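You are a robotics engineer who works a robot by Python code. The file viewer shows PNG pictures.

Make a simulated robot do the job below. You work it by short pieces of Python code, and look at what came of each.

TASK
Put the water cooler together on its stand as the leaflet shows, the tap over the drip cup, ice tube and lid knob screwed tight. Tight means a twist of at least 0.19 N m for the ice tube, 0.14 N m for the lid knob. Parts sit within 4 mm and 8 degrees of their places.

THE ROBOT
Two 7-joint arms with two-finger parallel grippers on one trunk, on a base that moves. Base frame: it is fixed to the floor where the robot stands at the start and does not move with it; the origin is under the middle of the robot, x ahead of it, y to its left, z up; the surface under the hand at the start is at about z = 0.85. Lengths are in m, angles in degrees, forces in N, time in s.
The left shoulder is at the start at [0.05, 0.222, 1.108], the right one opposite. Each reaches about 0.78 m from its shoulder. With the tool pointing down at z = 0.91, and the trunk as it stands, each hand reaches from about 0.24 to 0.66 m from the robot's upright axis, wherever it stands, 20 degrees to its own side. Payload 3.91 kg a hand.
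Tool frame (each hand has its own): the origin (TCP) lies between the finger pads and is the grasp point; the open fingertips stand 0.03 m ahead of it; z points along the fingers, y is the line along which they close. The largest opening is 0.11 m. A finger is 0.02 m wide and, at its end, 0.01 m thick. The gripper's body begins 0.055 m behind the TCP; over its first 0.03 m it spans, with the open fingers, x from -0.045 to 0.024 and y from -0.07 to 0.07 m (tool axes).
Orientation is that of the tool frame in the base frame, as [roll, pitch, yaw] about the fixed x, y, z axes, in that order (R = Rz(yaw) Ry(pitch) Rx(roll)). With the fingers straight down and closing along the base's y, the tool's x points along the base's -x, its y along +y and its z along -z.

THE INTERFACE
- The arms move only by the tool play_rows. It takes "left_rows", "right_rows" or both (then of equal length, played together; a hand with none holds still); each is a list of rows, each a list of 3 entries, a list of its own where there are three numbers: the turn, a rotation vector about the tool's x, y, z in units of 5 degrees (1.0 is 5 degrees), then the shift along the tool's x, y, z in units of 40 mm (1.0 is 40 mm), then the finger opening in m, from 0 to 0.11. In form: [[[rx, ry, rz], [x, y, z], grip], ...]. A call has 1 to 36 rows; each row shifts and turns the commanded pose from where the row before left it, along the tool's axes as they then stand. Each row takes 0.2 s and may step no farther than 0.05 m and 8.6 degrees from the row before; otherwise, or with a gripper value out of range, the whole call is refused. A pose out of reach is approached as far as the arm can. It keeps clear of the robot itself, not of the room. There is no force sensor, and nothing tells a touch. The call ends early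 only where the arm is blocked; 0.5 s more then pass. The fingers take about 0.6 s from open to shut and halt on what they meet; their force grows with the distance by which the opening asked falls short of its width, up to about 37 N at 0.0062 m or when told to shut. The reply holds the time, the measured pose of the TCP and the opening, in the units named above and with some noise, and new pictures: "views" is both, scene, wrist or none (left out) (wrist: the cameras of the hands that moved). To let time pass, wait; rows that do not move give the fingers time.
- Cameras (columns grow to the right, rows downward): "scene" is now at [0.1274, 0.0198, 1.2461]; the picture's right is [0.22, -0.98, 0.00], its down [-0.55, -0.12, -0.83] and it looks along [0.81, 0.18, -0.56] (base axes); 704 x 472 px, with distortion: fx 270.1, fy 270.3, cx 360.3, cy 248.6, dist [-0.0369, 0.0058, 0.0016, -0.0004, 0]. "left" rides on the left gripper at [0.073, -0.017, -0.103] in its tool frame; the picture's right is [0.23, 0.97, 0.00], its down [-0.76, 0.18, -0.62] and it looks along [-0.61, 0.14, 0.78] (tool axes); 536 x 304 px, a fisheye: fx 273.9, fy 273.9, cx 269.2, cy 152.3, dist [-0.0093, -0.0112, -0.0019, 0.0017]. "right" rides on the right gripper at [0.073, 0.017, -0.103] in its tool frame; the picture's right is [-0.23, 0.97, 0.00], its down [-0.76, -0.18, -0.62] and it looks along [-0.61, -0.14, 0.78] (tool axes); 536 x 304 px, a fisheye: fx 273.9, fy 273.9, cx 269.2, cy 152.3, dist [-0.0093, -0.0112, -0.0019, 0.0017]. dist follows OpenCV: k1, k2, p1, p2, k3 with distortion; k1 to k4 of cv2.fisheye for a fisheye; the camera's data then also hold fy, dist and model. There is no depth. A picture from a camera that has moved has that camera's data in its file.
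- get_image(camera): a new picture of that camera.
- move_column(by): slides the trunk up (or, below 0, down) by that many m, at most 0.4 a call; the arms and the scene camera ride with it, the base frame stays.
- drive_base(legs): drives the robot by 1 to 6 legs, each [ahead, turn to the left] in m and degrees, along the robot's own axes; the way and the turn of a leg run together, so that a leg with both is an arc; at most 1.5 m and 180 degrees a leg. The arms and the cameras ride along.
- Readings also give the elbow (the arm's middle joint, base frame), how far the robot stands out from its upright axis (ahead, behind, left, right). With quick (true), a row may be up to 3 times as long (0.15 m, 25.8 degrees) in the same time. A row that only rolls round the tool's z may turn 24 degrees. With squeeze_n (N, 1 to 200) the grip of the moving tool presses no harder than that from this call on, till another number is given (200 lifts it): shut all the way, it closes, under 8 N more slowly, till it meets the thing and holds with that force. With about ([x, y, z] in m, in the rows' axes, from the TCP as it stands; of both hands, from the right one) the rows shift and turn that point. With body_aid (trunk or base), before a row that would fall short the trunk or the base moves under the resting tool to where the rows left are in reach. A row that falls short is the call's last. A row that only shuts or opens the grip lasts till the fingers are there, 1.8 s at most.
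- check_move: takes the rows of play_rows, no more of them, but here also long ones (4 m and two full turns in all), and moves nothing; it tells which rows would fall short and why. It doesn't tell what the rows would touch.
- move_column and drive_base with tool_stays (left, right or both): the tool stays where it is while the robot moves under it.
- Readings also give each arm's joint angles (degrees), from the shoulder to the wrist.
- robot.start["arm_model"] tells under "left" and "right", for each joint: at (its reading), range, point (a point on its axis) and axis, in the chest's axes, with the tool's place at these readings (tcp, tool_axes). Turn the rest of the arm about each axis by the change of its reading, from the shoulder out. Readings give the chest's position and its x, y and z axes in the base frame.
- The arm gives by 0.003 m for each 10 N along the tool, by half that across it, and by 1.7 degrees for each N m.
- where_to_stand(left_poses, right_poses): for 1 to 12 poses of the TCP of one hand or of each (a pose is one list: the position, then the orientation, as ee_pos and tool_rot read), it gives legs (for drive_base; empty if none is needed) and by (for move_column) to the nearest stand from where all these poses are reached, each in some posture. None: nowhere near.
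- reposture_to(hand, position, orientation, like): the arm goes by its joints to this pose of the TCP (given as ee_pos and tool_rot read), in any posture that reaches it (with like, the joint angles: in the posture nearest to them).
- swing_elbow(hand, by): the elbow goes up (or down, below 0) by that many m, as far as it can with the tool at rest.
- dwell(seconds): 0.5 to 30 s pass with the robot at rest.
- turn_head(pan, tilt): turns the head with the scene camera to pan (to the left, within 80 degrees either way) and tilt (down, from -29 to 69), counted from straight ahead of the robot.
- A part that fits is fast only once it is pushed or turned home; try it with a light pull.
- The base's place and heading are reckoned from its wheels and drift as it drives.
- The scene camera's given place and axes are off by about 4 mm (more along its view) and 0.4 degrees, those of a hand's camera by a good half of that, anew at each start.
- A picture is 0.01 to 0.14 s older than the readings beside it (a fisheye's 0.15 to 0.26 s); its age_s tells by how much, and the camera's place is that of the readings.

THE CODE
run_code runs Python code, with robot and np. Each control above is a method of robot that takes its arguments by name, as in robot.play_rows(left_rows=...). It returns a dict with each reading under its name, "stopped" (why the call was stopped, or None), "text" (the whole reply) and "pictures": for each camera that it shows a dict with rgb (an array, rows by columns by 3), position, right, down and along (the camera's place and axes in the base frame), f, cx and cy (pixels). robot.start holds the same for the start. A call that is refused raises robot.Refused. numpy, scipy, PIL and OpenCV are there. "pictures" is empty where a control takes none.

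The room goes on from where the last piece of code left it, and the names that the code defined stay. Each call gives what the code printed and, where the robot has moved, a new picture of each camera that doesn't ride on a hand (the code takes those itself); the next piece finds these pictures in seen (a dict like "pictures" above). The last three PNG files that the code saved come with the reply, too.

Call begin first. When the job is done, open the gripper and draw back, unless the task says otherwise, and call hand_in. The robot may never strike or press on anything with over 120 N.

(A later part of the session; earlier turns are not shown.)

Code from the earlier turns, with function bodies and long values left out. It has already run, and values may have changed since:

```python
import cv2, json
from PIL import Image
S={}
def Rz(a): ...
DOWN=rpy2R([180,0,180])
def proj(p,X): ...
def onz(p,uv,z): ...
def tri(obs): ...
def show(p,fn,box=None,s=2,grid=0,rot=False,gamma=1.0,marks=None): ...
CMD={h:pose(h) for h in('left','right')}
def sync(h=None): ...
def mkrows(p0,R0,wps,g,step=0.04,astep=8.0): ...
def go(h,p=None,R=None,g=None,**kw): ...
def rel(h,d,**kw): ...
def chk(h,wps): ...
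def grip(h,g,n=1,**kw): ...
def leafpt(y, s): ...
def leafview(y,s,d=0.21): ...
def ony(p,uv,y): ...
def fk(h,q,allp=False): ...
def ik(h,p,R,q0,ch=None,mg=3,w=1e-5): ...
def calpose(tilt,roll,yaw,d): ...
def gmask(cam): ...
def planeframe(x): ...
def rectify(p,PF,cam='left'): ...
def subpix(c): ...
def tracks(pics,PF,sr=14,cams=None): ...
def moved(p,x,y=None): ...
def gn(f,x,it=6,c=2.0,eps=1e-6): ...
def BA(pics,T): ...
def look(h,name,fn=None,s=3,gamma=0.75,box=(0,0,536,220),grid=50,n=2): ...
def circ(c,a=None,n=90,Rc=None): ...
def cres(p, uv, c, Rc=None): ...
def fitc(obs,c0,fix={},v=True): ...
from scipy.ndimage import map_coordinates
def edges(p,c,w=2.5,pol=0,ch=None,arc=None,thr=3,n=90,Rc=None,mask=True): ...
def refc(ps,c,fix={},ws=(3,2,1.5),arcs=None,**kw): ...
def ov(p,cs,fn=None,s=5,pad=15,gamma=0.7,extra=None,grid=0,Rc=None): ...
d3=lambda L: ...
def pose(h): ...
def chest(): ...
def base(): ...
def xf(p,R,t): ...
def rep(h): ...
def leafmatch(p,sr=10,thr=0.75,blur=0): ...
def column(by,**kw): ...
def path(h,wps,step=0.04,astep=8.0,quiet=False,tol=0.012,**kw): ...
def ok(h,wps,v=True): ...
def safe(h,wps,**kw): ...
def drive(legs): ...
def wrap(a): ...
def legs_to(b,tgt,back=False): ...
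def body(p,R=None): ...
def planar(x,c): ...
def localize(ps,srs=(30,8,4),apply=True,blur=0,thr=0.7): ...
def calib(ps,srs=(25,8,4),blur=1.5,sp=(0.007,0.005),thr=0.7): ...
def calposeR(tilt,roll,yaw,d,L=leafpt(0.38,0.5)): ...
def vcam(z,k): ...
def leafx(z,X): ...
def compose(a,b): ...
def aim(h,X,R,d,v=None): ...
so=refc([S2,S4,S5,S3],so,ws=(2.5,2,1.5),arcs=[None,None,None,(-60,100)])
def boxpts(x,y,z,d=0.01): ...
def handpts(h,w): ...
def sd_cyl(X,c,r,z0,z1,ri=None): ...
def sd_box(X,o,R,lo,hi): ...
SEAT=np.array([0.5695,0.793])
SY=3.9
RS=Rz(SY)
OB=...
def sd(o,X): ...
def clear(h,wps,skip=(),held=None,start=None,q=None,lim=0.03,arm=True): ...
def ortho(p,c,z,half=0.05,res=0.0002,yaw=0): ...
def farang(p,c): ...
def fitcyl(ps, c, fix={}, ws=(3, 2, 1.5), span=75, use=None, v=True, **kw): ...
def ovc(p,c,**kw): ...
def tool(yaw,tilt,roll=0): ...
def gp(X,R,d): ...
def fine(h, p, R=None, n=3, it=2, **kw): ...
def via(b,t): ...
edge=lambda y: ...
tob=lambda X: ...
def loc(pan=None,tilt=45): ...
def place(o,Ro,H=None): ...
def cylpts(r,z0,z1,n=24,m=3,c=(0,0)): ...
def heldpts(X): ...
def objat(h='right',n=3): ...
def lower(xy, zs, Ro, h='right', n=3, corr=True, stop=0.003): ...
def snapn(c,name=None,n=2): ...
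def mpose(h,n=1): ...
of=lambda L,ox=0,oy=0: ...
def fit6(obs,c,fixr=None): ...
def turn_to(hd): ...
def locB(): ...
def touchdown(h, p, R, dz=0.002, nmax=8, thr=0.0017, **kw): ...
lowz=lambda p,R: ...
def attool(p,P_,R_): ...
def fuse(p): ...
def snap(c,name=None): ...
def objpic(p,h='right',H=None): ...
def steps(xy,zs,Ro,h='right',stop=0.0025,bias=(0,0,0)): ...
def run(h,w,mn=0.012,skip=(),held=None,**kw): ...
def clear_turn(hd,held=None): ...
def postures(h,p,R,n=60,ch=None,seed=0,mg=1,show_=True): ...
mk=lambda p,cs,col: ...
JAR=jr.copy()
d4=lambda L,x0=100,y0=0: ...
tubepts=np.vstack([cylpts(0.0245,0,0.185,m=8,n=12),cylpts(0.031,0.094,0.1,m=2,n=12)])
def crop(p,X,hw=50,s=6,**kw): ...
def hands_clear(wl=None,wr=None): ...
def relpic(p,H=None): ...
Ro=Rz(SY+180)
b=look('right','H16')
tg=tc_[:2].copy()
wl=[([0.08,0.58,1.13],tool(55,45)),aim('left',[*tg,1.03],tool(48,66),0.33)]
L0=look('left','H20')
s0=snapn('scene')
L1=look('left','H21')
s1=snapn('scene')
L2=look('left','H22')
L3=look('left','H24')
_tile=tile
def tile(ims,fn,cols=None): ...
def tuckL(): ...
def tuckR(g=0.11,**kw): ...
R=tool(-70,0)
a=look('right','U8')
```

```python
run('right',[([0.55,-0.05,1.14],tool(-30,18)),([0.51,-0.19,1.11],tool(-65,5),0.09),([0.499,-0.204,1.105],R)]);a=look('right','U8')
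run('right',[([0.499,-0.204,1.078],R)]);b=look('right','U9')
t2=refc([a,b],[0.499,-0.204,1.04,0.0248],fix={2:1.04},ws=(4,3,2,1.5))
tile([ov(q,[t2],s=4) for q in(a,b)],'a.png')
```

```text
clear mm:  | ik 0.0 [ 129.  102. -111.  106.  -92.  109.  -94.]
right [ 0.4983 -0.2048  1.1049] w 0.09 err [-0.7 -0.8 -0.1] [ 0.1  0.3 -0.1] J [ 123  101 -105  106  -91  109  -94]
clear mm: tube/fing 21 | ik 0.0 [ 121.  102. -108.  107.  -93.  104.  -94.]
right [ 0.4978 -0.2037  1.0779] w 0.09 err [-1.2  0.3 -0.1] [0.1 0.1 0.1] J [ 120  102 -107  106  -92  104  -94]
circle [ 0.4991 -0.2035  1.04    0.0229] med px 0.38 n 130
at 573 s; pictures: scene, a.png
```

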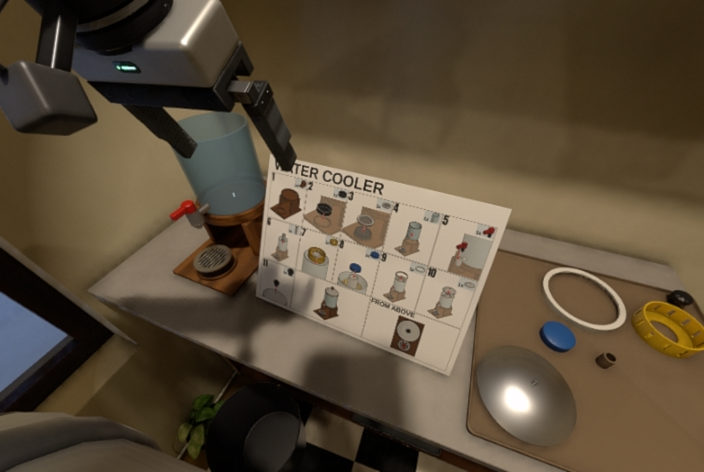

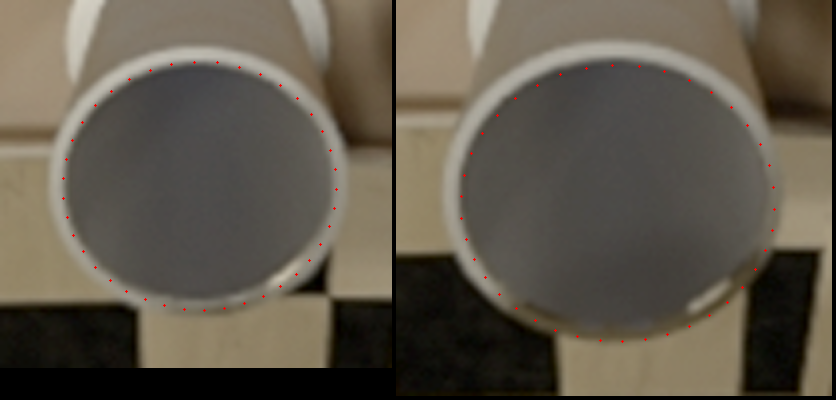

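```python
TUBE0=np.array([0.499,-0.2028,0.855]);G=TUBE0+[0.0008,0,0.172]
run('right',[(G,R)],step=0.015)
grip('right',0,squeeze_n=200)
a=look('right','U10');HELD=(a['rightR'].T@(TUBE0-a['rightP']),a['rightR'].T);print(HELD[0])
del OB['tube'];hp=heldpts(tubepts)
run('right',[(G+[0,0,0.03],R)],step=0.01)
w=[(G+[0.03,0.05,0.07],R),([0.58,-0.02,1.16],tool(-50,5)),body([0.40,-0.2,1.32],tool(-30,0))]
clear('right',w,held=hp);print(ok('right',w))
```

```text
clear mm: tube/fing 19 | ik 0.0 [ 117.  103. -114.  107.  -95.   94.  -94.]
right [ 0.4991 -0.203   1.0266] w 0.09 err [-0.7 -0.2 -0.4] [0.1 0.1 0.1] J [ 115  103 -112  107  -95   94  -94]
grip right 0.0493
[0.001  0.0005 0.1716]
clear mm:  | ik 0.0 [ 117.  103. -109.  107.  -93.   99.  -94.]
right [ 0.4985 -0.2025  1.0578] w 0.0493 err [-1.3  0.3  0.8] [0.1 0.  0.1] J [ 122  103 -113  107  -94  100  -94]
clear mm:  | ik 0.0 [132.  40. -95.  88. -58. 112. -97.]
True
at 576 s; pictures: scene
```

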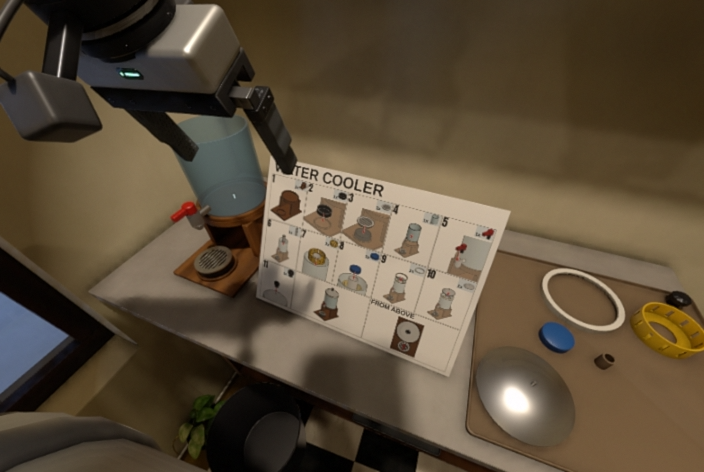

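```python
run('right',w,held=hp,step=0.03)
hd=base()[2]
Pt=body([0.37,-0.14,1.31])[0];run('right',[(Pt,tool(hd-30,0))],held=hp)
X=Pt+[0,0,-0.165]
wl=[aim('left',X,tool(hd-90,80),0.23)];print(wl[0][0],X)
assert hands_clear(wl[0])>0.03
run('left',[(wl[0][0]+Rz(hd)@[0,0.08,0.02],wl[0][1]),wl[0]])
RV=[]
for yw in(-30,-120,-210,-120,-30,30):
    go('right',Pt,tool(hd+yw,0),quiet=True);RV.append(look('left',None));print(yw,S['right_joint angles'][6],np.round((RV[-1]['rightP']-Pt)*1000,1))
tcs=[[0,0,0,0.0248],[0,0,0.1,0.031],[0,0,0.03,0.0248]]
tile([crop(relpic(q),[0,0,0.01],s=5,hw=55,gamma=0.7,marks=mk(relpic(q),tcs,(0,255,0))) for q in RV[:3]],'a.png')
```

```text
clear mm:  | ik 0.0 [132.  40. -95.  88. -58. 112. -97.]
right [0.5447 0.1237 1.3205] w 0.0493 err [0.1 1.  0.5] [-0.1  0.3 -0.1] J [ 138   39 -104   88  -53  109 -100]
clear mm:  | ik 0.0 [ 139.   34. -103.   94.  -48.  103.  -90.]
right [0.5011 0.1753 1.3096] w 0.0493 err [-2.8 -0.6 -0.4] [-0.2  0.2 -0.2] J [ 140   34 -103   95  -48  103  -89]
[0.4814 0.2858 1.1618] [0.5039 0.1759 1.145 ]
hands apart 129
clear mm:  | ik 0.0 [ 66.  45. -69. 120. 120. -29. -43.]
left [0.4824 0.2858 1.1613] w 0.1101 err [ 0.9  0.  -0.5] [ 0.3 -0.1  0.1] J [ 70  46 -74 120 125 -26 -47]
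-30 -89.1 [-1.8  0.9 -0.8]
-120 -8.0 [-0.1 -0.6 -1.2]
-210 81.3 [-0.1  0.9 -0.4]
-120 1.1 [-1.1 -0.5 -0.2]
-30 -86.6 [-0.4 -0.1 -1.7]
30 -145.5 [ 0.  -0.1 -1.4]
at 601 s; pictures: scene, a.png
```

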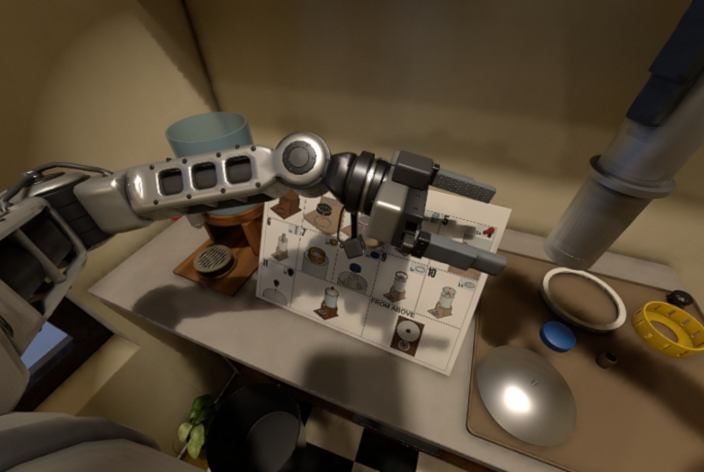

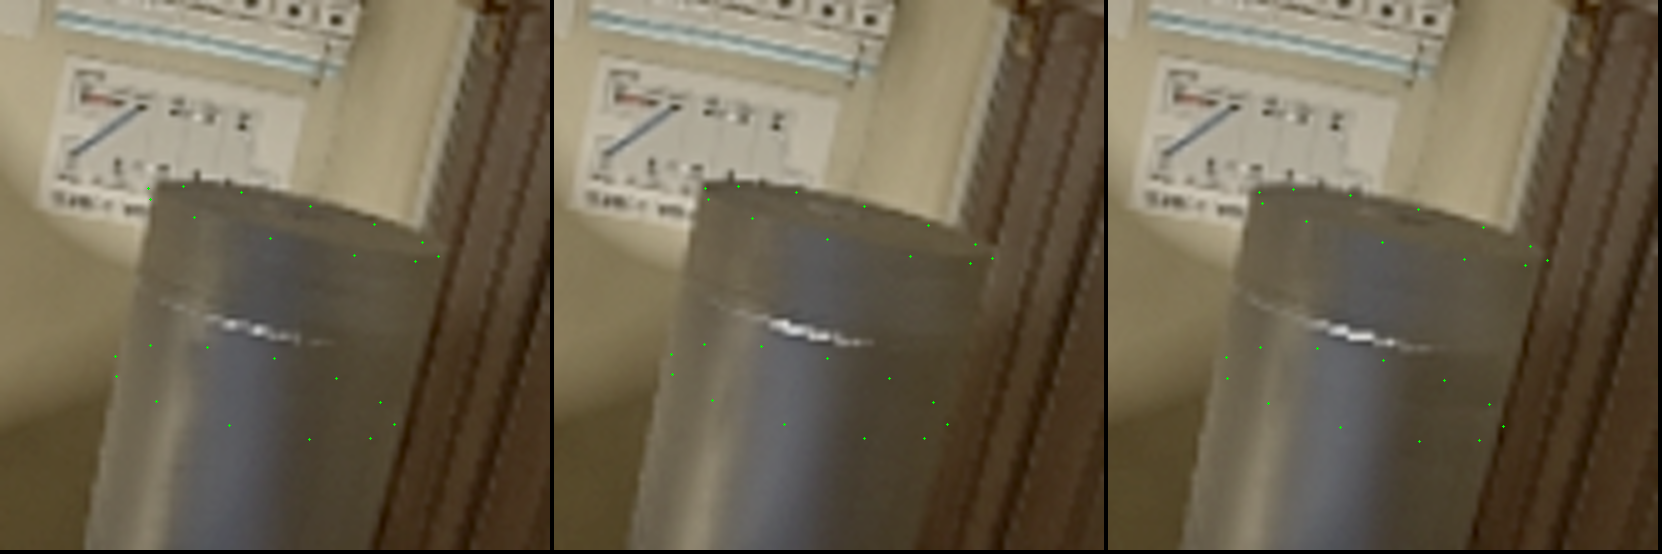

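```python
p0=RV[0];zf=Pt[2]-0.1716
def sil(p,ref,c,zs,r,side,w=4):
    # offsets (m) of a vertical cylinder's silhouette edge from the model, using ref's camera pose
    d=np.r_[c[:2],0]-np.r_[ref['position'][:2],0];D=np.linalg.norm(d);d/=D;n=np.array([-d[1],d[0],0])*side
    s=np.arange(-w,w+.01,0.1)*0.001;out=[]
    for z in zs:
        X=np.r_[c[:2],z]+n*(r/np.sqrt(1-(r/D)**2))+s[:,None]*n;uv=proj(ref,X)
        out.append([map_coordinates(p['rgb'][...,k].astype(float),uv[:,::-1].T,order=3) for k in range(3)])
    pr=np.mean(out,0);g=np.sqrt(((pr[:,8:]-pr[:,:-8])**2).sum(0));k=g.argmax();ww=np.maximum(g-0.6*g[k],0)*(np.abs(np.arange(len(g))-k)<12)
    return (ww@s[4:-4])/ww.sum()*side,n*side
rows=[];yy=[]
for q in RV:
    o1,n=sil(q,p0,Pt,zf+np.linspace(0.02,0.05,12),0.0248,1);o2,_=sil(q,p0,Pt,zf+np.linspace(0.02,0.05,12),0.0248,-1)
    print(round(o1*1000,2),round(o2*1000,2))
    rows.append(o1);yy.append(o2)
A=np.array([[*(tool(hd+yw,0).T@n)[:2],1] for yw in(-30,-120,-210,-120,-30,30)])
for y in(rows,yy): s=np.linalg.lstsq(A,np.array(y),rcond=None)[0];print(s*1000,(A@s-y)*1000)
show(RV[2],'b.png',s=10,box=(235,30,320,85),gamma=0.6)
```

```text
-0.78 -1.76
1.02 0.11
-0.29 -0.98
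-0.2 -0.78
-0.11 -0.81
-0.2 -0.94
[ 0.3056  0.2837 -0.1476] [ 0.539  -0.7601  0.2362  0.4606 -0.1299 -0.3458]
[ 0.3625  0.2285 -0.8943] [ 0.7008 -0.606   0.2594  0.277  -0.2514 -0.3799]
at 601 s; pictures: b.png
```

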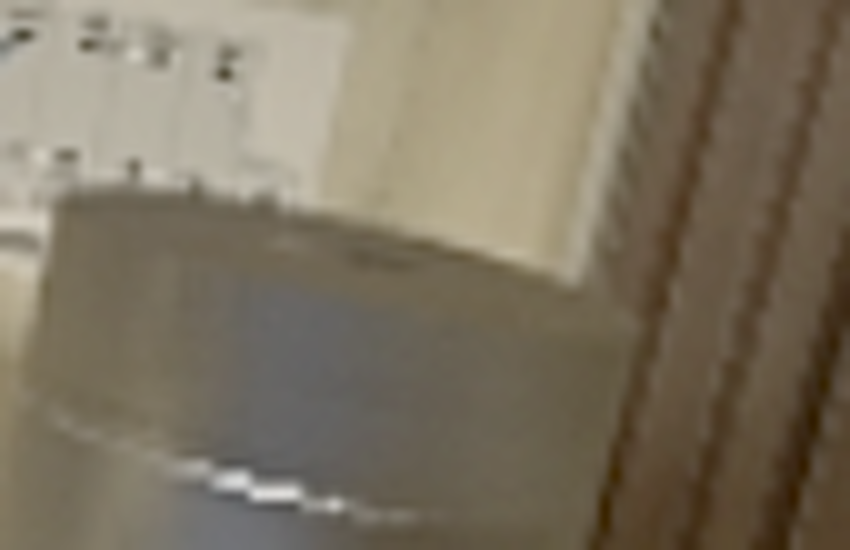

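```python
HELD=(np.array([0.0003,0.0003,0.1716]),DOWN.T);hp=heldpts(tubepts)
run('left',[(CMD['left'][0]+Rz(hd)@[0,0.08,0.02],None),body([0.33,0.22,1.24],tool(0,25))])
run('right',[body([0.38,-0.2,1.335],tool(-20,0))],held=hp)
assert clear_turn(105,hp)>0.025
turn_to(105);p=locB()
Ry_=tool(75,0);nr=SEAT+0.03*np.array([-0.5,-0.87])
w=[([0.42,0.68,1.34],Ry_),([*nr,1.338],Ry_),([*nr,1.30],Ry_),([*SEAT,1.27],Ry_),([*SEAT,1.19],Ry_)]
clear('right',w,held=hp,lim=0.06);print(ok('right',w))
```

```text
clear mm:  | ik 0.0 [ 112.   62.  -67.  133.  103. -106.   72.]
left [0.3963 0.5224 1.2399] w 0.1101 err [-0.7  0.3 -0.1] [ 0.2 -0.2  0.2] J [ 118   63  -74  133  104 -103   71]
clear mm:  | ik 0.0 [ 140.   40. -102.   89.  -52.  111. -108.]
right [0.5244 0.1183 1.3358] w 0.0493 err [-0.6 -0.6  0.8] [-0.1  0.  -0.1] J [ 143   40 -106   89  -50  110 -109]
turn clear: leaflet/rightheld 46, shelf/rightarm 106, shelf/rightbody 115, shelf/rightwrist 119
drive None  [  0.1165   0.2439 104.3244]
loc dx,dy mm [ 0.8859 -0.4582] deg -1.173 n 97 med 0.1
base [  0.1172   0.2435 103.1511]
clear mm: jar/held 16, seat/held 31, shelf/arm 44, shelf/wrist 44, shelf/body 48, legs/held 54, jar/fing 57 | ik 0.0056 [ 126.   67. -113.   56.  -84.  106. -165.]
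right hand would fall short: row 2 (row 2: joint 6, 7 at its end (1 is at the shoulder); short by 0.005 m and 0.0 degrees; another posture of the arm reaches the last pose; with body_aid the robot looks for a place from which the rows are in reach)
False
at 615 s; pictures: scene
```

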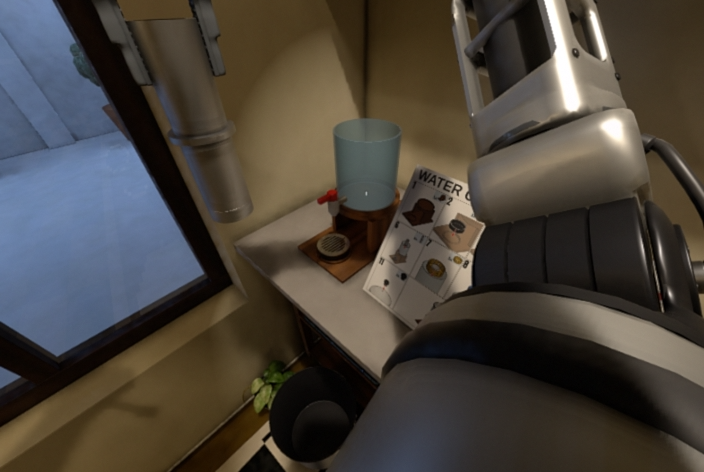

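```python
def foot(X,R): return (np.array(X,float)-R@HELD[0],R)
Ry_=tool(62,0)
w=[foot([0.43,0.68,1.172],tool(62,8)),foot([*SEAT,1.172],tool(62,10)),foot([*SEAT,1.11],tool(62,6)),foot([*SEAT,1.06],Ry_)]
run('right',w,held=hp,step=0.02,astep=4)
ny=Ry_[:2,1]
SV=[]
for o,zz in[(0.03,1.05),(-0.03,1.05),(0.03,1.02)]:
    run('right',[foot([*(SEAT+o*ny),zz],Ry_)],held=hp,mn=0.008,step=0.012);SV.append(look('right',None))
tile([crop(q,[*SEAT,0.997],s=6,hw=45,gamma=0.8,grid=10,marks=mk(q,[[*SEAT,0.997,0.004]],(255,0,0))) for q in SV],'a.png')
show(SV[0],'b.png',s=3,box=(0,0,536,220),gamma=0.8,marks=mk(SV[0],[JAR,so],(255,0,0)))
```

```text
clear mm: jar/held 19 | ik 0.0094 [ 141.   58. -140.   49.  -69.  103. -157.]
right hand would fall short: row 1 (row 1: joint 1, 6 at its end (1 is at the shoulder); short by 0.011 m and 1.0 degrees; another posture of the arm reaches the last pose; with body_aid the robot looks for a place from which the rows are in reach)
Traceback (most recent call last):
  File "code103", line 5, in <module>
    run('right',w,held=hp,step=0.02,astep=4)
    ~~~^^^^^^^^^^^^^^^^^^^^^^^^^^^^^^^^^^^^^
  File "code67", line 12, in run
    return safe(h,w,**kw)
  File "code24", line 20, in safe
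    if not ok(h,wps): raise RuntimeError('not in reach')
                      ^^^^^^^^^^^^^^^^^^^^^^^^^^^^^^^^^^
RuntimeError: not in reach
at 615 s; pictures: scene
```

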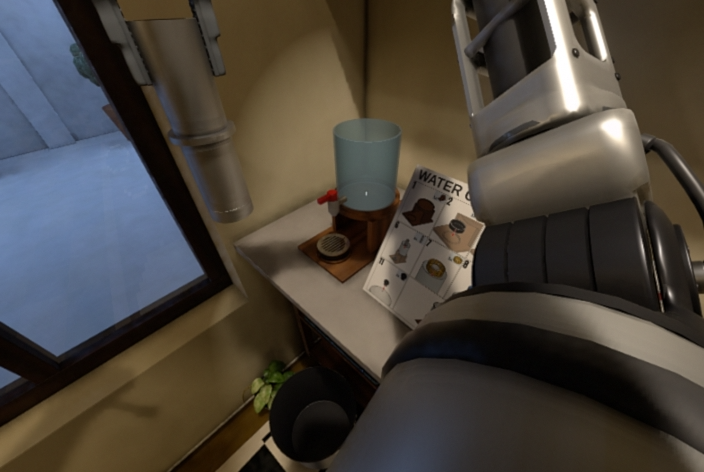

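```python
w=[foot([0.33,0.77,1.168],tool(75,6)),foot([0.45,0.79,1.17],tool(62,10)),foot([*SEAT,1.17],tool(62,12)),foot([*SEAT,1.11],tool(62,6)),foot([*SEAT,1.06],Ry_)]
run('right',w,held=hp,step=0.02,astep=4)
ny=Ry_[:2,1]
SV=[]
for o,zz in[(0.03,1.05),(-0.03,1.05),(0.03,1.02)]:
    run('right',[foot([*(SEAT+o*ny),zz],Ry_)],held=hp,mn=0.008,step=0.012);SV.append(look('right',None))
tile([crop(q,[*SEAT,0.997],s=6,hw=45,gamma=0.8,grid=10,marks=mk(q,[[*SEAT,0.997,0.004]],(255,0,0))) for q in SV],'a.png')
show(SV[0],'b.png',s=3,box=(0,0,536,220),gamma=0.8,marks=mk(SV[0],[JAR,so],(255,0,0)))
```

```text
clear mm: jar/held 17 | ik 0.0 [ 133.   61. -122.   49.  -80.  108. -155.]
right [0.57   0.7918 1.2333] w 0.0493 err [ 0.1 -1.4  1.7] [ 0.3 -0.3 -0. ] J [ 134   62 -122   50  -80  108 -154]
clear mm: jar/held 10 | ik 0.0 [ 130.   59. -122.   50.  -77.  106. -151.]
right [0.5432 0.8064 1.2239] w 0.0493 err [-0.2 -0.8  2.3] [ 0.  -0.1 -0. ] J [ 131   60 -121   51  -78  106 -151]
clear mm: jar/held 10 | ik 0.0 [ 135.   65. -123.   50.  -82.  108. -158.]
right [0.5982 0.776  1.2233] w 0.0493 err [ 1.8 -3.   1.7] [ 0.  -0.1  0.1] J [ 135   66 -122   51  -83  108 -157]
clear mm: jar/held 10 | ik 0.0 [ 128.   62. -121.   55.  -78.  103. -149.]
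right [0.5438 0.8065 1.1939] w 0.0493 err [ 0.4 -0.7  2.3] [ 0.1 -0.2 -0. ] J [ 130   62 -123   56  -77  102 -149]
at 626 s; pictures: scene, a.png, b.png
```

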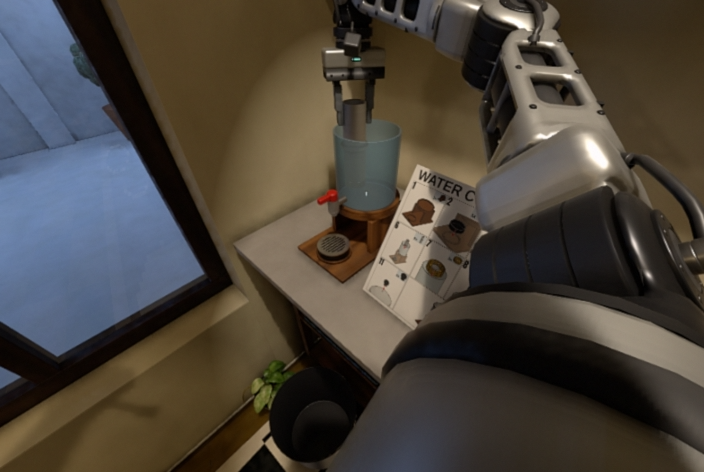

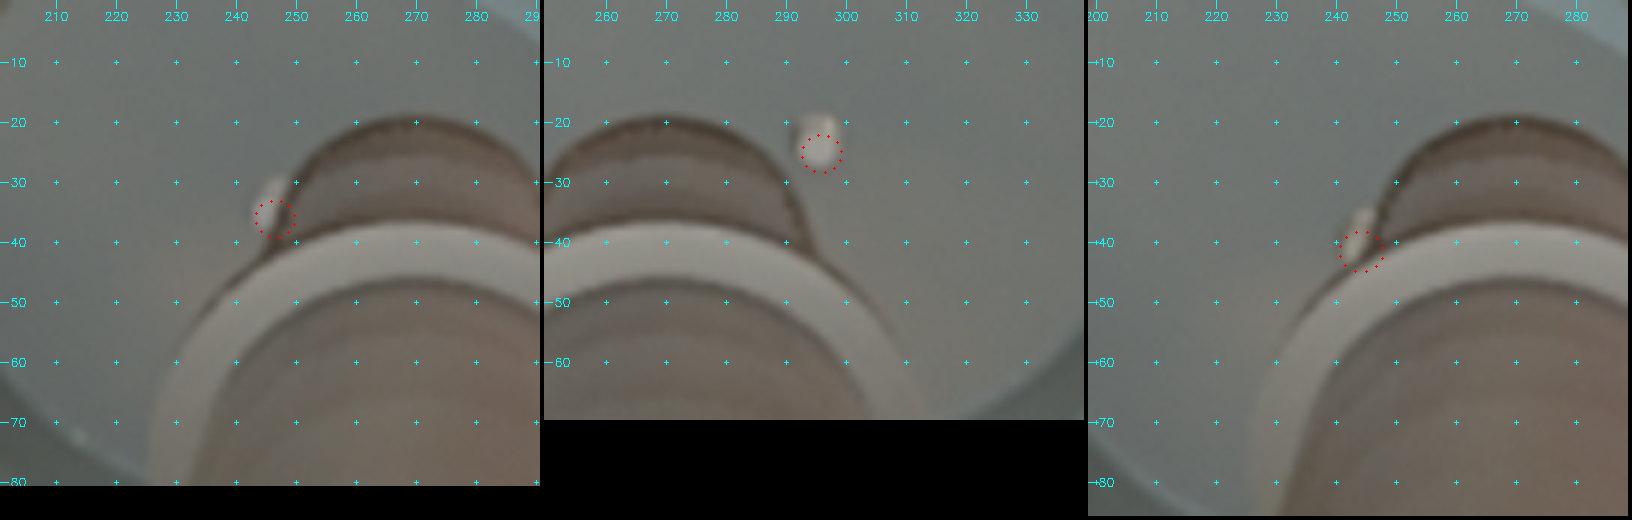

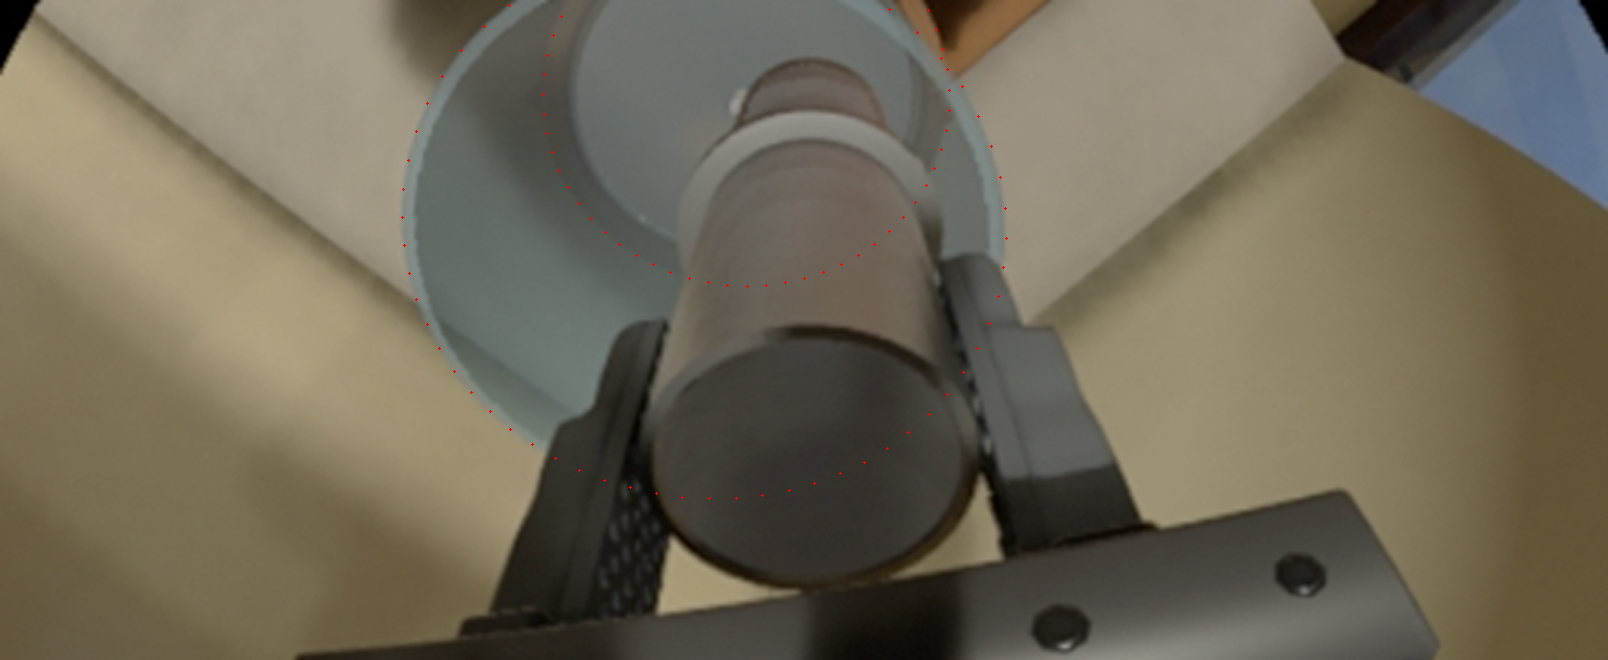

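```python
uvs=[(246.0,35.4),(295.4,24.4),(243.6,40.6)]
E1=np.array([onz(q,uv,0.997) for q,uv in zip(SV,uvs)]);E2=np.array([onz(attool(q,q['cmd'][0]+[0,0,0.002],q['cmd'][1]),uv,0.997) for q,uv in zip(SV,uvs)])
bb=np.mean([q['rightP']-q['cmd'][0] for q in SV],0);print(E1,E2,bb)
STUD=E1.mean(0)[:2];bias=np.r_[STUD-E2.mean(0)[:2],0.002];print(STUD,bias)
Ro=Ry_@HELD[1]
go('right',*place(np.r_[STUD,1.015]-bias,Ro),step=0.012,quiet=True)
p=steps(STUD,[1.005,0.999,0.996,0.993,0.990,0.987,0.985],Ro,bias=bias,stop=0.0018)
show(p,'a.png',s=3,box=(100,0,436,220),gamma=0.8,marks=mk(p,[JAR,so],(255,0,0)))
```

```text
[[0.5693 0.7921 0.997 ]
 [0.5692 0.7919 0.997 ]
 [0.5692 0.7918 0.997 ]] [[0.5685 0.7934 0.997 ]
 [0.5675 0.7937 0.997 ]
 [0.5678 0.7922 0.997 ]] [ 0.0005 -0.0014  0.0021]
[0.5692 0.7919] [ 0.0013 -0.0012  0.002 ]
z 1.0050 err [ 0.5 -0.3 -0.5] [ 0.  -0.2 -0.1] w 0.0493
z 0.9990 err [ 0.2 -1.1  0.4] [ 0.1 -0.3 -0. ] w 0.0493
z 0.9960 err [ 0.  -0.7 -0.3] [ 0.1 -0.1 -0.1] w 0.0493
z 0.9930 err [-0.9 -0.2 -0.1] [ 0.  -0.2 -0. ] w 0.0493
z 0.9900 err [-0.9 -0.4 -0.2] [-0.  -0.1 -0. ] w 0.0493
z 0.9870 err [-0.9 -0.5  2.8] [-0. -0. -0.] w 0.0493
held up at 0.9898
at 634 s; pictures: scene, a.png
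```

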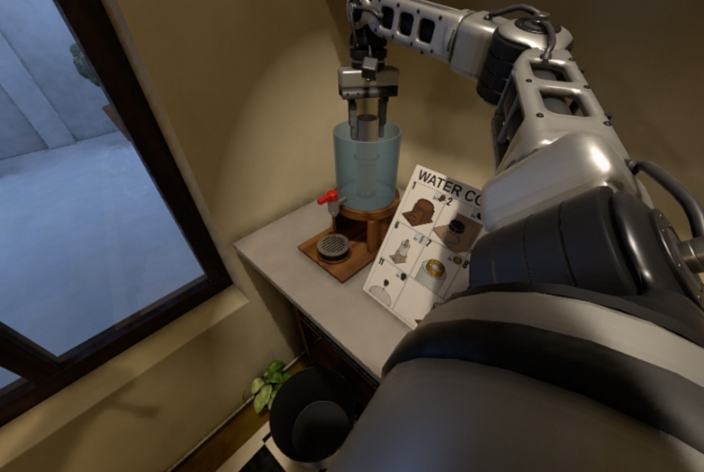

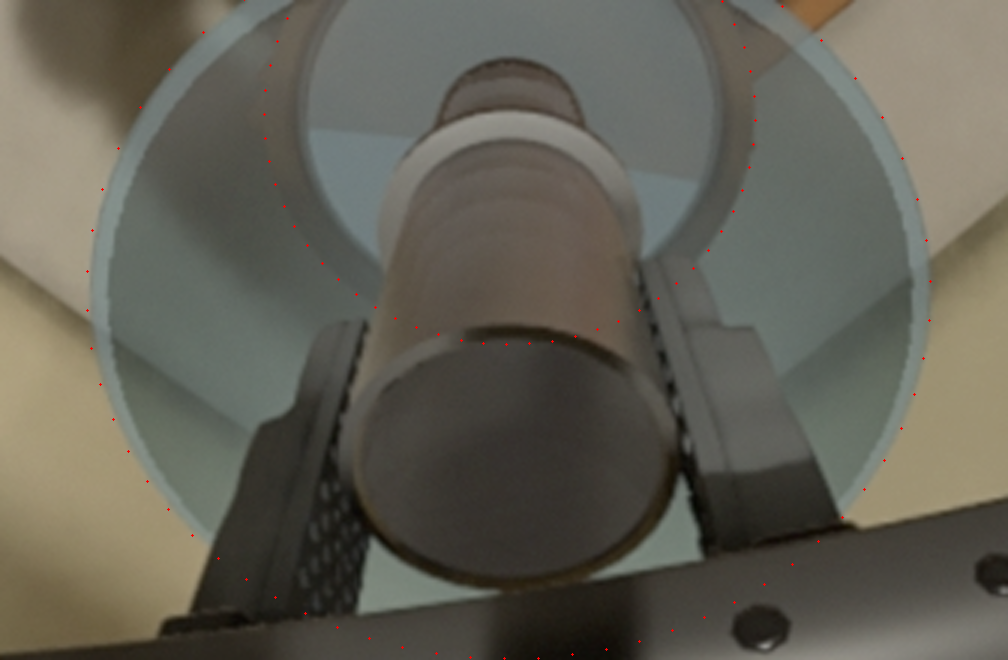

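```python
wl=[([0.05,0.55,1.13],tool(55,45)),aim('left',[0.457,0.782,1.03],tool(42,64),0.37)];print(wl[1][0])
assert hands_clear(wl[1])>0.05
run('left',wl);REF=look('left','TapRef')
def tapshift(p,ref=None,X=(0.45,0.781,1.02),hw=16):
    ref=ref or REF;u,v=proj(ref,X).astype(int);f=lambda q:(q['rgb'].astype(np.float32)@np.array([1,-0.6,-0.1],np.float32))
    i,j,s=subpix(cv2.matchTemplate(f(p)[max(0,v-hw-12):v+hw+13,u-hw-30:u+hw+31],f(ref)[v-hw:v+hw+1,u-hw:u+hw+1],cv2.TM_CCOEFF_NORMED))
    Xc=np.array(X)-np.r_[SEAT,0];dd=proj(ref,Rz(1)@Xc+np.r_[SEAT,0])-proj(ref,X)
    return round(float(np.array([i-30,j-(v-hw-max(0,v-hw-12))])@dd/(dd@dd)),2),round(float(s),2)
def yawof(R): return np.degrees(np.arctan2(-R[1,0],-R[0,0]))
def screw(h,xy,zt,yaws,bias,watch=True,stopjar=1.5,stoplag=9):
    # zt: commanded TCP height as a function of yaw (or a number)
    for y in yaws:
        z=zt(y) if callable(zt) else zt
        go(h,np.r_[xy,z]-bias,tool(y,0),quiet=True,astep=5);p=snapn(h,None,1);e=p[h+'P']-np.r_[xy,z];lag=wrap(yawof(p[h+'R'])-y)
        t=tapshift(snap('left')) if watch else (0,0)
        print(f'yaw {y:.0f} z {p[h+"P"][2]:.4f} err',np.round(e*1000,1),f'lag {lag:.2f} jar',t,'J7',S[h+'_joint angles'][6],'w',S[h+'_gripper_width'])
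        if abs(t[0])>stopjar or lag>stoplag: print('stop');break
    return y,p
y,p=screw('right',STUD,0.9875+0.1716,[45,20,-10,-40,-70,-100],bias,stoplag=1.0)
```

```text
[0.2858 0.6109 1.0932]
hands apart 245
clear mm:  | ik 0.0076 [  94.   -9. -102.  108.   22.  -52.   87.]
left hand would fall short: row 1 (row 1: joint 4 at its end (1 is at the shoulder); short by 0.132 m and 27.0 degrees; another posture of the arm reaches the last pose; with body_aid the robot looks for a place from which the rows are in reach)
Traceback (most recent call last):
  File "code106", line 4, in <module>
    run('left',wl);REF=look('left','TapRef')
    ~~~^^^^^^^^^^^
  File "code67", line 12, in run
    return safe(h,w,**kw)
  File "code24", line 20, in safe
    if not ok(h,wps): raise RuntimeError('not in reach')
                      ^^^^^^^^^^^^^^^^^^^^^^^^^^^^^^^^^^
RuntimeError: not in reach
at 634 s; pictures: scene
```

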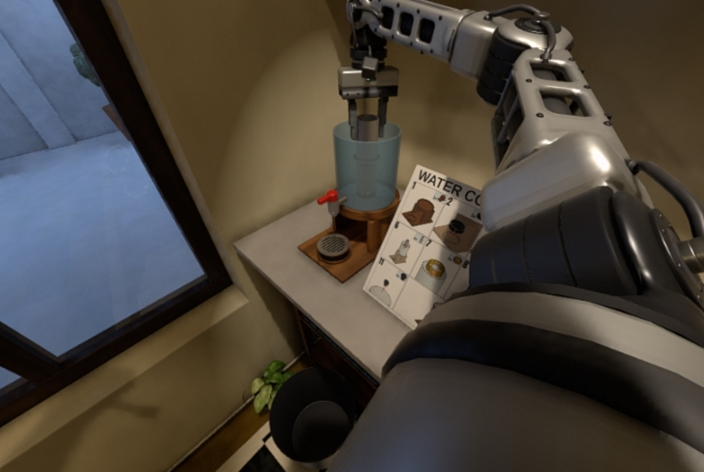

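```python
wl[0]=([0.06,0.64,1.15],tool(65,38))
run('left',wl);REF=look('left','TapRef')
def tapshift(p,ref=None,X=(0.45,0.781,1.02),hw=16):
    ref=ref or REF;u,v=proj(ref,X).astype(int);f=lambda q:(q['rgb'].astype(np.float32)@np.array([1,-0.6,-0.1],np.float32))
    i,j,s=subpix(cv2.matchTemplate(f(p)[max(0,v-hw-12):v+hw+13,u-hw-30:u+hw+31],f(ref)[v-hw:v+hw+1,u-hw:u+hw+1],cv2.TM_CCOEFF_NORMED))
    Xc=np.array(X)-np.r_[SEAT,0];dd=proj(ref,Rz(1)@Xc+np.r_[SEAT,0])-proj(ref,X)
    return round(float(np.array([i-30,j-(v-hw-max(0,v-hw-12))])@dd/(dd@dd)),2),round(float(s),2)
def yawof(R): return np.degrees(np.arctan2(-R[1,0],-R[0,0]))
def screw(h,xy,zt,yaws,bias,watch=True,stopjar=1.5,stoplag=9):
    for y in yaws:
        z=zt(y) if callable(zt) else zt
        go(h,np.r_[xy,z]-bias,tool(y,0),quiet=True,astep=5);p=snapn(h,None,1);e=p[h+'P']-np.r_[xy,z];lag=wrap(yawof(p[h+'R'])-y)
        t=tapshift(snap('left')) if watch else (0,0)
        print(f'yaw {y:.0f} z {p[h+"P"][2]:.4f} err',np.round(e*1000,1),f'lag {lag:.2f} jar',t,'J7',S[h+'_joint angles'][6],'w',S[h+'_gripper_width'])
        if abs(t[0])>stopjar or lag>stoplag: print('stop');break
    return y,p
y,p=screw('right',STUD,0.9875+0.1716,[45,20,-10,-40,-70,-100],bias,stoplag=1.0)
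```

```text
clear mm:  | ik 0.0 [ 84.  -7. -96. 108.  22. -56.  76.]
left [0.2872 0.6088 1.0928] w 0.1101 err [ 1.4 -2.1 -0.4] [0.  0.2 0. ] J [ 85  -8 -97 108  22 -56  77]
yaw 45 z 1.1609 err [-1.3 -0.6  1.8] lag -0.16 jar (0.09, 1.0) J7 -133.3 w 0.0493
yaw 20 z 1.1616 err [-0.9 -0.7  2.5] lag -0.33 jar (-0.06, 1.0) J7 -108.1 w 0.0493
yaw -10 z 1.1614 err [-0.7 -0.9  2.3] lag 0.04 jar (0.02, 1.0) J7 -78.6 w 0.0493
yaw -40 z 1.1613 err [-1.2 -0.7  2.2] lag 0.09 jar (-0.0, 1.0) J7 -48.5 w 0.0493
yaw -70 z 1.1613 err [-0.8 -0.6  2.2] lag -0.26 jar (-0.19, 1.0) J7 -17.9 w 0.0493
yaw -100 z 1.1619 err [-1.1 -1.   2.8] lag -0.06 jar (-0.26, 1.0) J7 11.9 w 0.0493
at 649 s; pictures: scene
```

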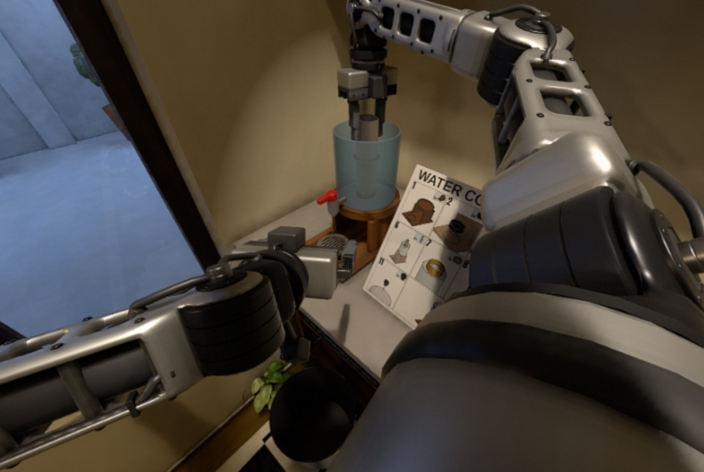

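```python
y,p=screw('right',STUD,0.9875+0.1716,[-130,-160,-190,-220,-250],bias,stoplag=1.0)
```

```text
yaw -130 z 1.1613 err [-1.8 -0.5  2.2] lag 0.01 jar (-0.31, 1.0) J7 41.4 w 0.0493
yaw -160 z 1.1605 err [-1.2 -0.8  1.4] lag -0.23 jar (-0.24, 1.0) J7 71.9 w 0.0493
yaw -190 z 1.1608 err [-1.9 -0.1  1.7] lag -0.24 jar (-0.2, 1.0) J7 101.8 w 0.0493
yaw -220 z 1.1604 err [-1.6 -0.4  1.3] lag -0.04 jar (-0.23, 1.0) J7 131.7 w 0.0493
yaw -250 z 1.1598 err [-1.5 -0.6  0.7] lag -0.40 jar (-0.24, 1.0) J7 162.1 w 0.0493
at 659 s; pictures: scene
```

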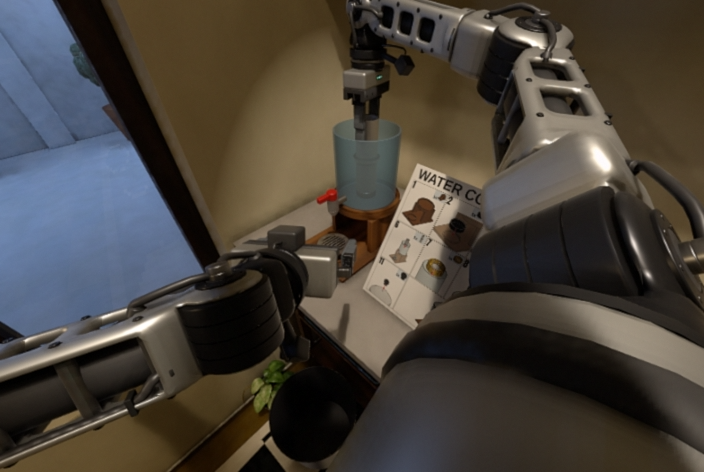

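```python
XY=STUD+[-0.0012,-0.0005]
def rewind(h,xy,z,y0,y1,op,bias,sq=200):
    go(h,np.r_[xy,z]-bias,tool(y0,0),quiet=True);grip(h,op)
    n=int(abs(y1-y0)//100)+1;path(h,[(np.r_[xy,z]-bias,tool(y,0)) for y in np.linspace(y0,y1,n+1)[1:]],quiet=True)
    a=look(h,None);grip(h,0,squeeze_n=sq);return a
a=rewind('right',XY,1.1598,-250,65,0.072,bias)
t3=refc([a],[*STUD,1.173,0.0248],fix={3:0.0248},ws=(3,2))
y,p=screw('right',XY,lambda y:1.1578-(65-y)*0.004/360,[50,25,0,-25,-50,-75,-100,-125,-150],bias,stoplag=0.5,stopjar=1.0)
ov(a,[t3],'a.png',s=4)
```

```text
grip right 0.072
grip right 0.0499
circle [0.5682 0.7919 1.1722 0.0248] med px 0.28 n 38
yaw 50 z 1.1598 err [ 0.2 -1.   2.1] lag 0.03 jar (-0.33, 1.0) J7 -137.6 w 0.0499
yaw 25 z 1.1597 err [-0.3 -0.9  2.3] lag -0.19 jar (-0.35, 1.0) J7 -112.5 w 0.0499
yaw 0 z 1.1601 err [-0.9 -0.4  3. ] lag -0.16 jar (-0.36, 1.0) J7 -87.6 w 0.0499
yaw -25 z 1.1604 err [-0.4 -0.1  3.6] lag -0.18 jar (-0.48, 1.0) J7 -62.7 w 0.0499
yaw -50 z 1.1598 err [-0.5  0.9  3.2] lag -0.21 jar (-0.44, 1.0) J7 -37.6 w 0.0499
yaw -75 z 1.1597 err [-0.  -0.1  3.4] lag -0.17 jar (-0.54, 1.0) J7 -12.8 w 0.0499
yaw -100 z 1.1598 err [-1.1  0.9  3.8] lag -0.04 jar (-0.59, 1.0) J7 12.3 w 0.0499
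yaw -125 z 1.1598 err [-0.3 -0.1  4.1] lag 0.10 jar (-0.63, 1.0) J7 36.9 w 0.0499
yaw -150 z 1.1597 err [-0.2 -1.6  4.3] lag 0.12 jar (-0.84, 1.0) J7 62.1 w 0.0499
at 686 s; pictures: scene, a.png
```

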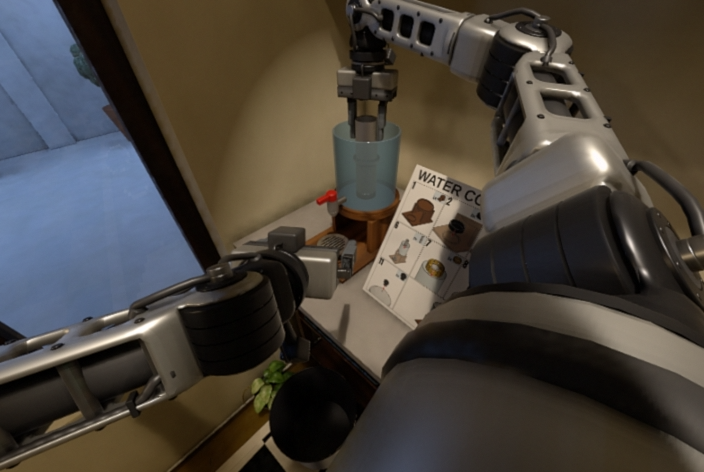

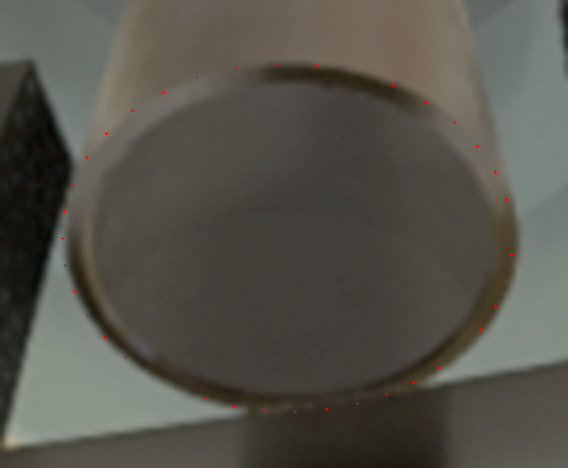

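```python
def rimrel(p):
    q=attool(p,np.zeros(3),DOWN);c=np.array([0,0,JAR[2]-p['rightP'][2],0.0753])
    for w in(4,2.5,1.5):
        E=np.vstack([edges(q,c,w,arc=a,n=30,mask=False) for a in[(55,125),(235,305)]]);c=fitc([(q,E)],c,fix={3:0.0753},v=False)
    return np.round(c[:3]*1000,2)
print('before',rimrel(a),rimrel(p))
for yy in[-165,-180,-195,-210,-225,-240,-255]:
    y,p=screw('right',XY,1.1555,[yy],bias,stoplag=9,stopjar=9);print('     rim',rimrel(p))
    if abs(tapshift(snap('left'))[0])>2.5: break
```

```text
before [  1.84  -0.63 -11.67] [  1.79   0.41 -10.77]
yaw -165 z 1.1594 err [-0.3 -1.6  3.9] lag -0.31 jar (-0.83, 1.0) J7 77.5 w 0.0499
     rim [  2.19   0.57 -10.82]
yaw -180 z 1.1594 err [ 0.  -1.4  3.9] lag -0.17 jar (-0.8, 1.0) J7 92.4 w 0.0499
     rim [  2.11   0.53 -10.5 ]
yaw -195 z 1.1589 err [-0.2 -1.6  3.4] lag -0.19 jar (-0.75, 1.0) J7 107.2 w 0.0499
     rim [  1.83   0.44 -10.52]
yaw -210 z 1.1590 err [ 0.8 -1.3  3.5] lag -0.17 jar (-0.96, 1.0) J7 121.9 w 0.0499
     rim [  1.92   0.55 -10.46]
yaw -225 z 1.1593 err [ 0.7 -1.1  3.8] lag -0.41 jar (-0.78, 1.0) J7 137.3 w 0.0499
     rim [  1.9    0.51 -10.5 ]
yaw -240 z 1.1587 err [ 0.2 -1.5  3.2] lag -0.13 jar (-0.8, 1.0) J7 152.0 w 0.0499
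     rim [  1.92   0.54 -10.46]
yaw -255 z 1.1592 err [ 0.2 -1.2  3.7] lag -0.25 jar (-0.79, 1.0) J7 167.2 w 0.0499
     rim [ -1.15  -0.55 -11.7 ]
at 696 s; pictures: scene
```

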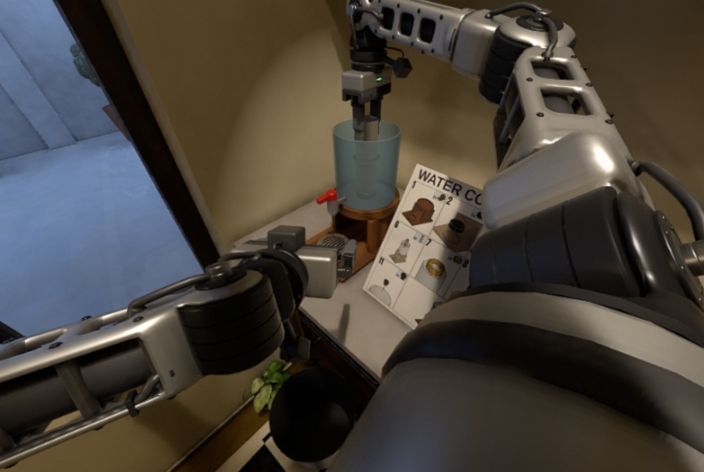

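```python
def stroke(zpress=0.003,ys=None,stopjar=1.2,stoplag=0.45):
    z=pose('right')[0][2];a=rewind('right',XY,z,yawof(CMD['right'][1])-360*(S['right_joint angles'][6]>0 and yawof(CMD['right'][1])>-20),70,0.072,bias)
    j0=tapshift(snap('left'))[0]
    for yy in (ys or np.arange(45,-256,-25)):
        go('right',np.r_[XY,z-zpress-(70-yy)*0.00125/360]-bias,tool(yy,0),quiet=True,astep=5);p=snapn('right',None,1)
        lag=wrap(yawof(p['rightR'])-yy);t=tapshift(snap('left'))
        print(f'yaw {yy} z {p["rightP"][2]:.4f} lag {lag:.2f} jar {t[0]} J7 {S["right_joint angles"][6]}')
        if abs(t[0]-j0)>stopjar or lag>stoplag: print('STOP');return yy
    return None
yy=stroke()
```

```text
grip right 0.0716
grip right 0.0491
yaw 45 z 1.1581 lag 0.13 jar -0.57 J7 -132.6
yaw 20 z 1.1577 lag 0.10 jar -0.67 J7 -107.7
yaw -5 z 1.1575 lag 0.56 jar -0.68 J7 -83.2
STOP
at 714 s; pictures: scene
```

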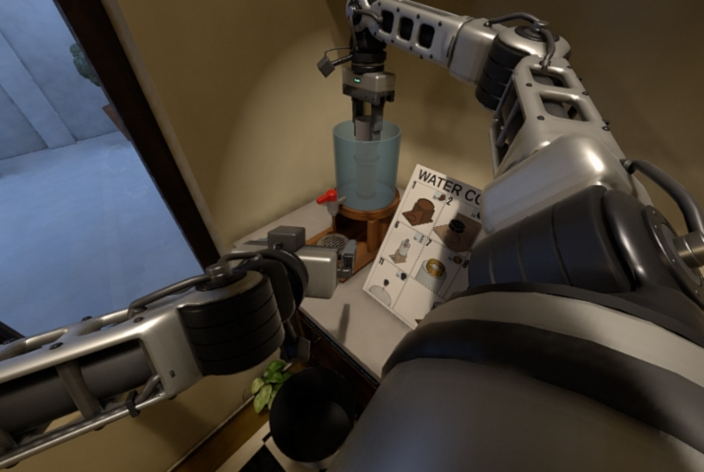

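```python
zc=CMD['right'][0][2]
def small(ys,zc,stopjar=2.0,stoplag=1.2):
    j0=tapshift(snap('left'))[0]
    for yy in ys:
        go('right',np.r_[XY-bias[:2],zc],tool(yy,0),quiet=True,astep=3);p=snapn('right',None,1)
        lag=wrap(yawof(p['rightR'])-yy);t=tapshift(snap('left'))
        print(f'yaw {yy} z {p["rightP"][2]:.4f} push {(p["rightP"][2]-zc-bias[2])*1000:.1f} lag {lag:.2f} jar {t[0]} w {S["right_gripper_width"]}')
        if abs(t[0]-j0)>stopjar or lag>stoplag: print('STOP');break
    return yy
yy=small(np.arange(-9,-40,-4),zc)
```

```text
yaw -9 z 1.1572 push 1.4 lag 0.65 jar -0.73 w 0.0491
yaw -13 z 1.1575 push 1.6 lag 0.87 jar -0.73 w 0.0491
yaw -17 z 1.1569 push 1.1 lag 0.74 jar -0.76 w 0.0484
yaw -21 z 1.1567 push 0.9 lag 0.82 jar -0.79 w 0.0484
yaw -25 z 1.1569 push 1.0 lag 1.12 jar -2.9 w 0.0484
STOP
at 720 s; pictures: scene
```

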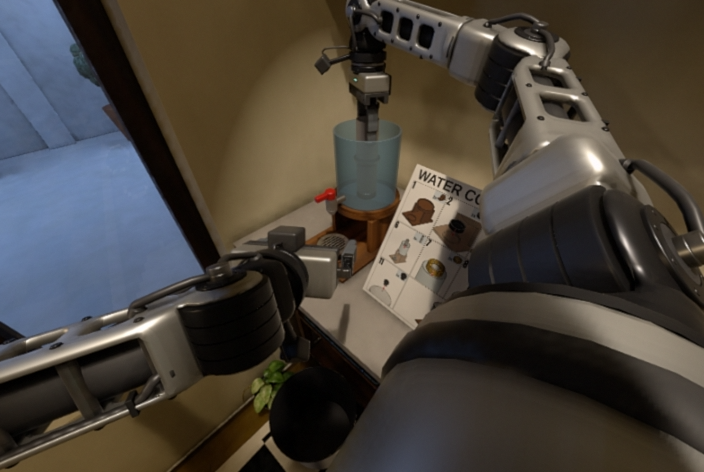

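```python
grip('right',0.075)
print(mpose('right')[0]-CMD['right'][0],wrap(yawof(pose('right')[1])-yawof(CMD['right'][1])),tapshift(snap('left')))
OB['tube']=('c',SEAT,0.025,0.98,1.171)
run('right',[(CMD['right'][0]+[0,0,0.06],None)],step=0.015,mn=0.005);a=look('right','U11')
run('right',[([0.50,0.77,1.23],tool(0,0),0.11),([0.44,0.77,1.2],tool(4,0))]);b=look('right','U12')
run('right',[([0.40,0.775,1.15],tool(4,8))]);c=look('right','U13')
t4=refc([a,b],[*STUD,1.170,0.0248],ws=(2,1.5),fix={3:0.0248})
hubc=[0.4567,0.787,1.0405,0.0117]
tile([show(q,None,s=3,box=(130,0,410,200),gamma=0.7,marks=mk(q,[t4,JAR,hubc,so],(0,255,0))) for q in(b,c)],'a.png')
```

```text
grip right 0.0746
[ 0.0004 -0.0008  0.0007] -0.048944770455278785 (-2.75, 1.0)
clear mm: tube/fing 11, jar/fing 19 | ik 0.0 [ 129.   64. -116.   53.  -83.  108.  -66.]
right [0.5671 0.7912 1.2142] w 0.0746 err [ 0.3 -1.4  0.4] [ 0.1 -0.4  0.1] J [ 131   64 -119   54  -82  107  -66]
clear mm: tube/fing 18 | ik 0.0 [ 131.   65. -116.   81.  -76.  104.  -67.]
right [0.4392 0.7688 1.2005] w 0.1097 err [-0.8 -1.2  0.5] [-0.1 -0.3  0.1] J [ 131   66 -116   82  -76  104  -67]
clear mm:  | ik 0.0 [ 126.   61. -119.   89.  -80.   98.  -57.]
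right [0.4011 0.7738 1.1501] w 0.1097 err [ 1.1 -1.2  0.1] [ 0.  -0.4  0.1] J [ 125   61 -118   89  -81   98  -57]
circle [0.5692 0.7912 1.1712 0.0248] med px 0.11 n 85
at 726 s; pictures: scene, a.png
```

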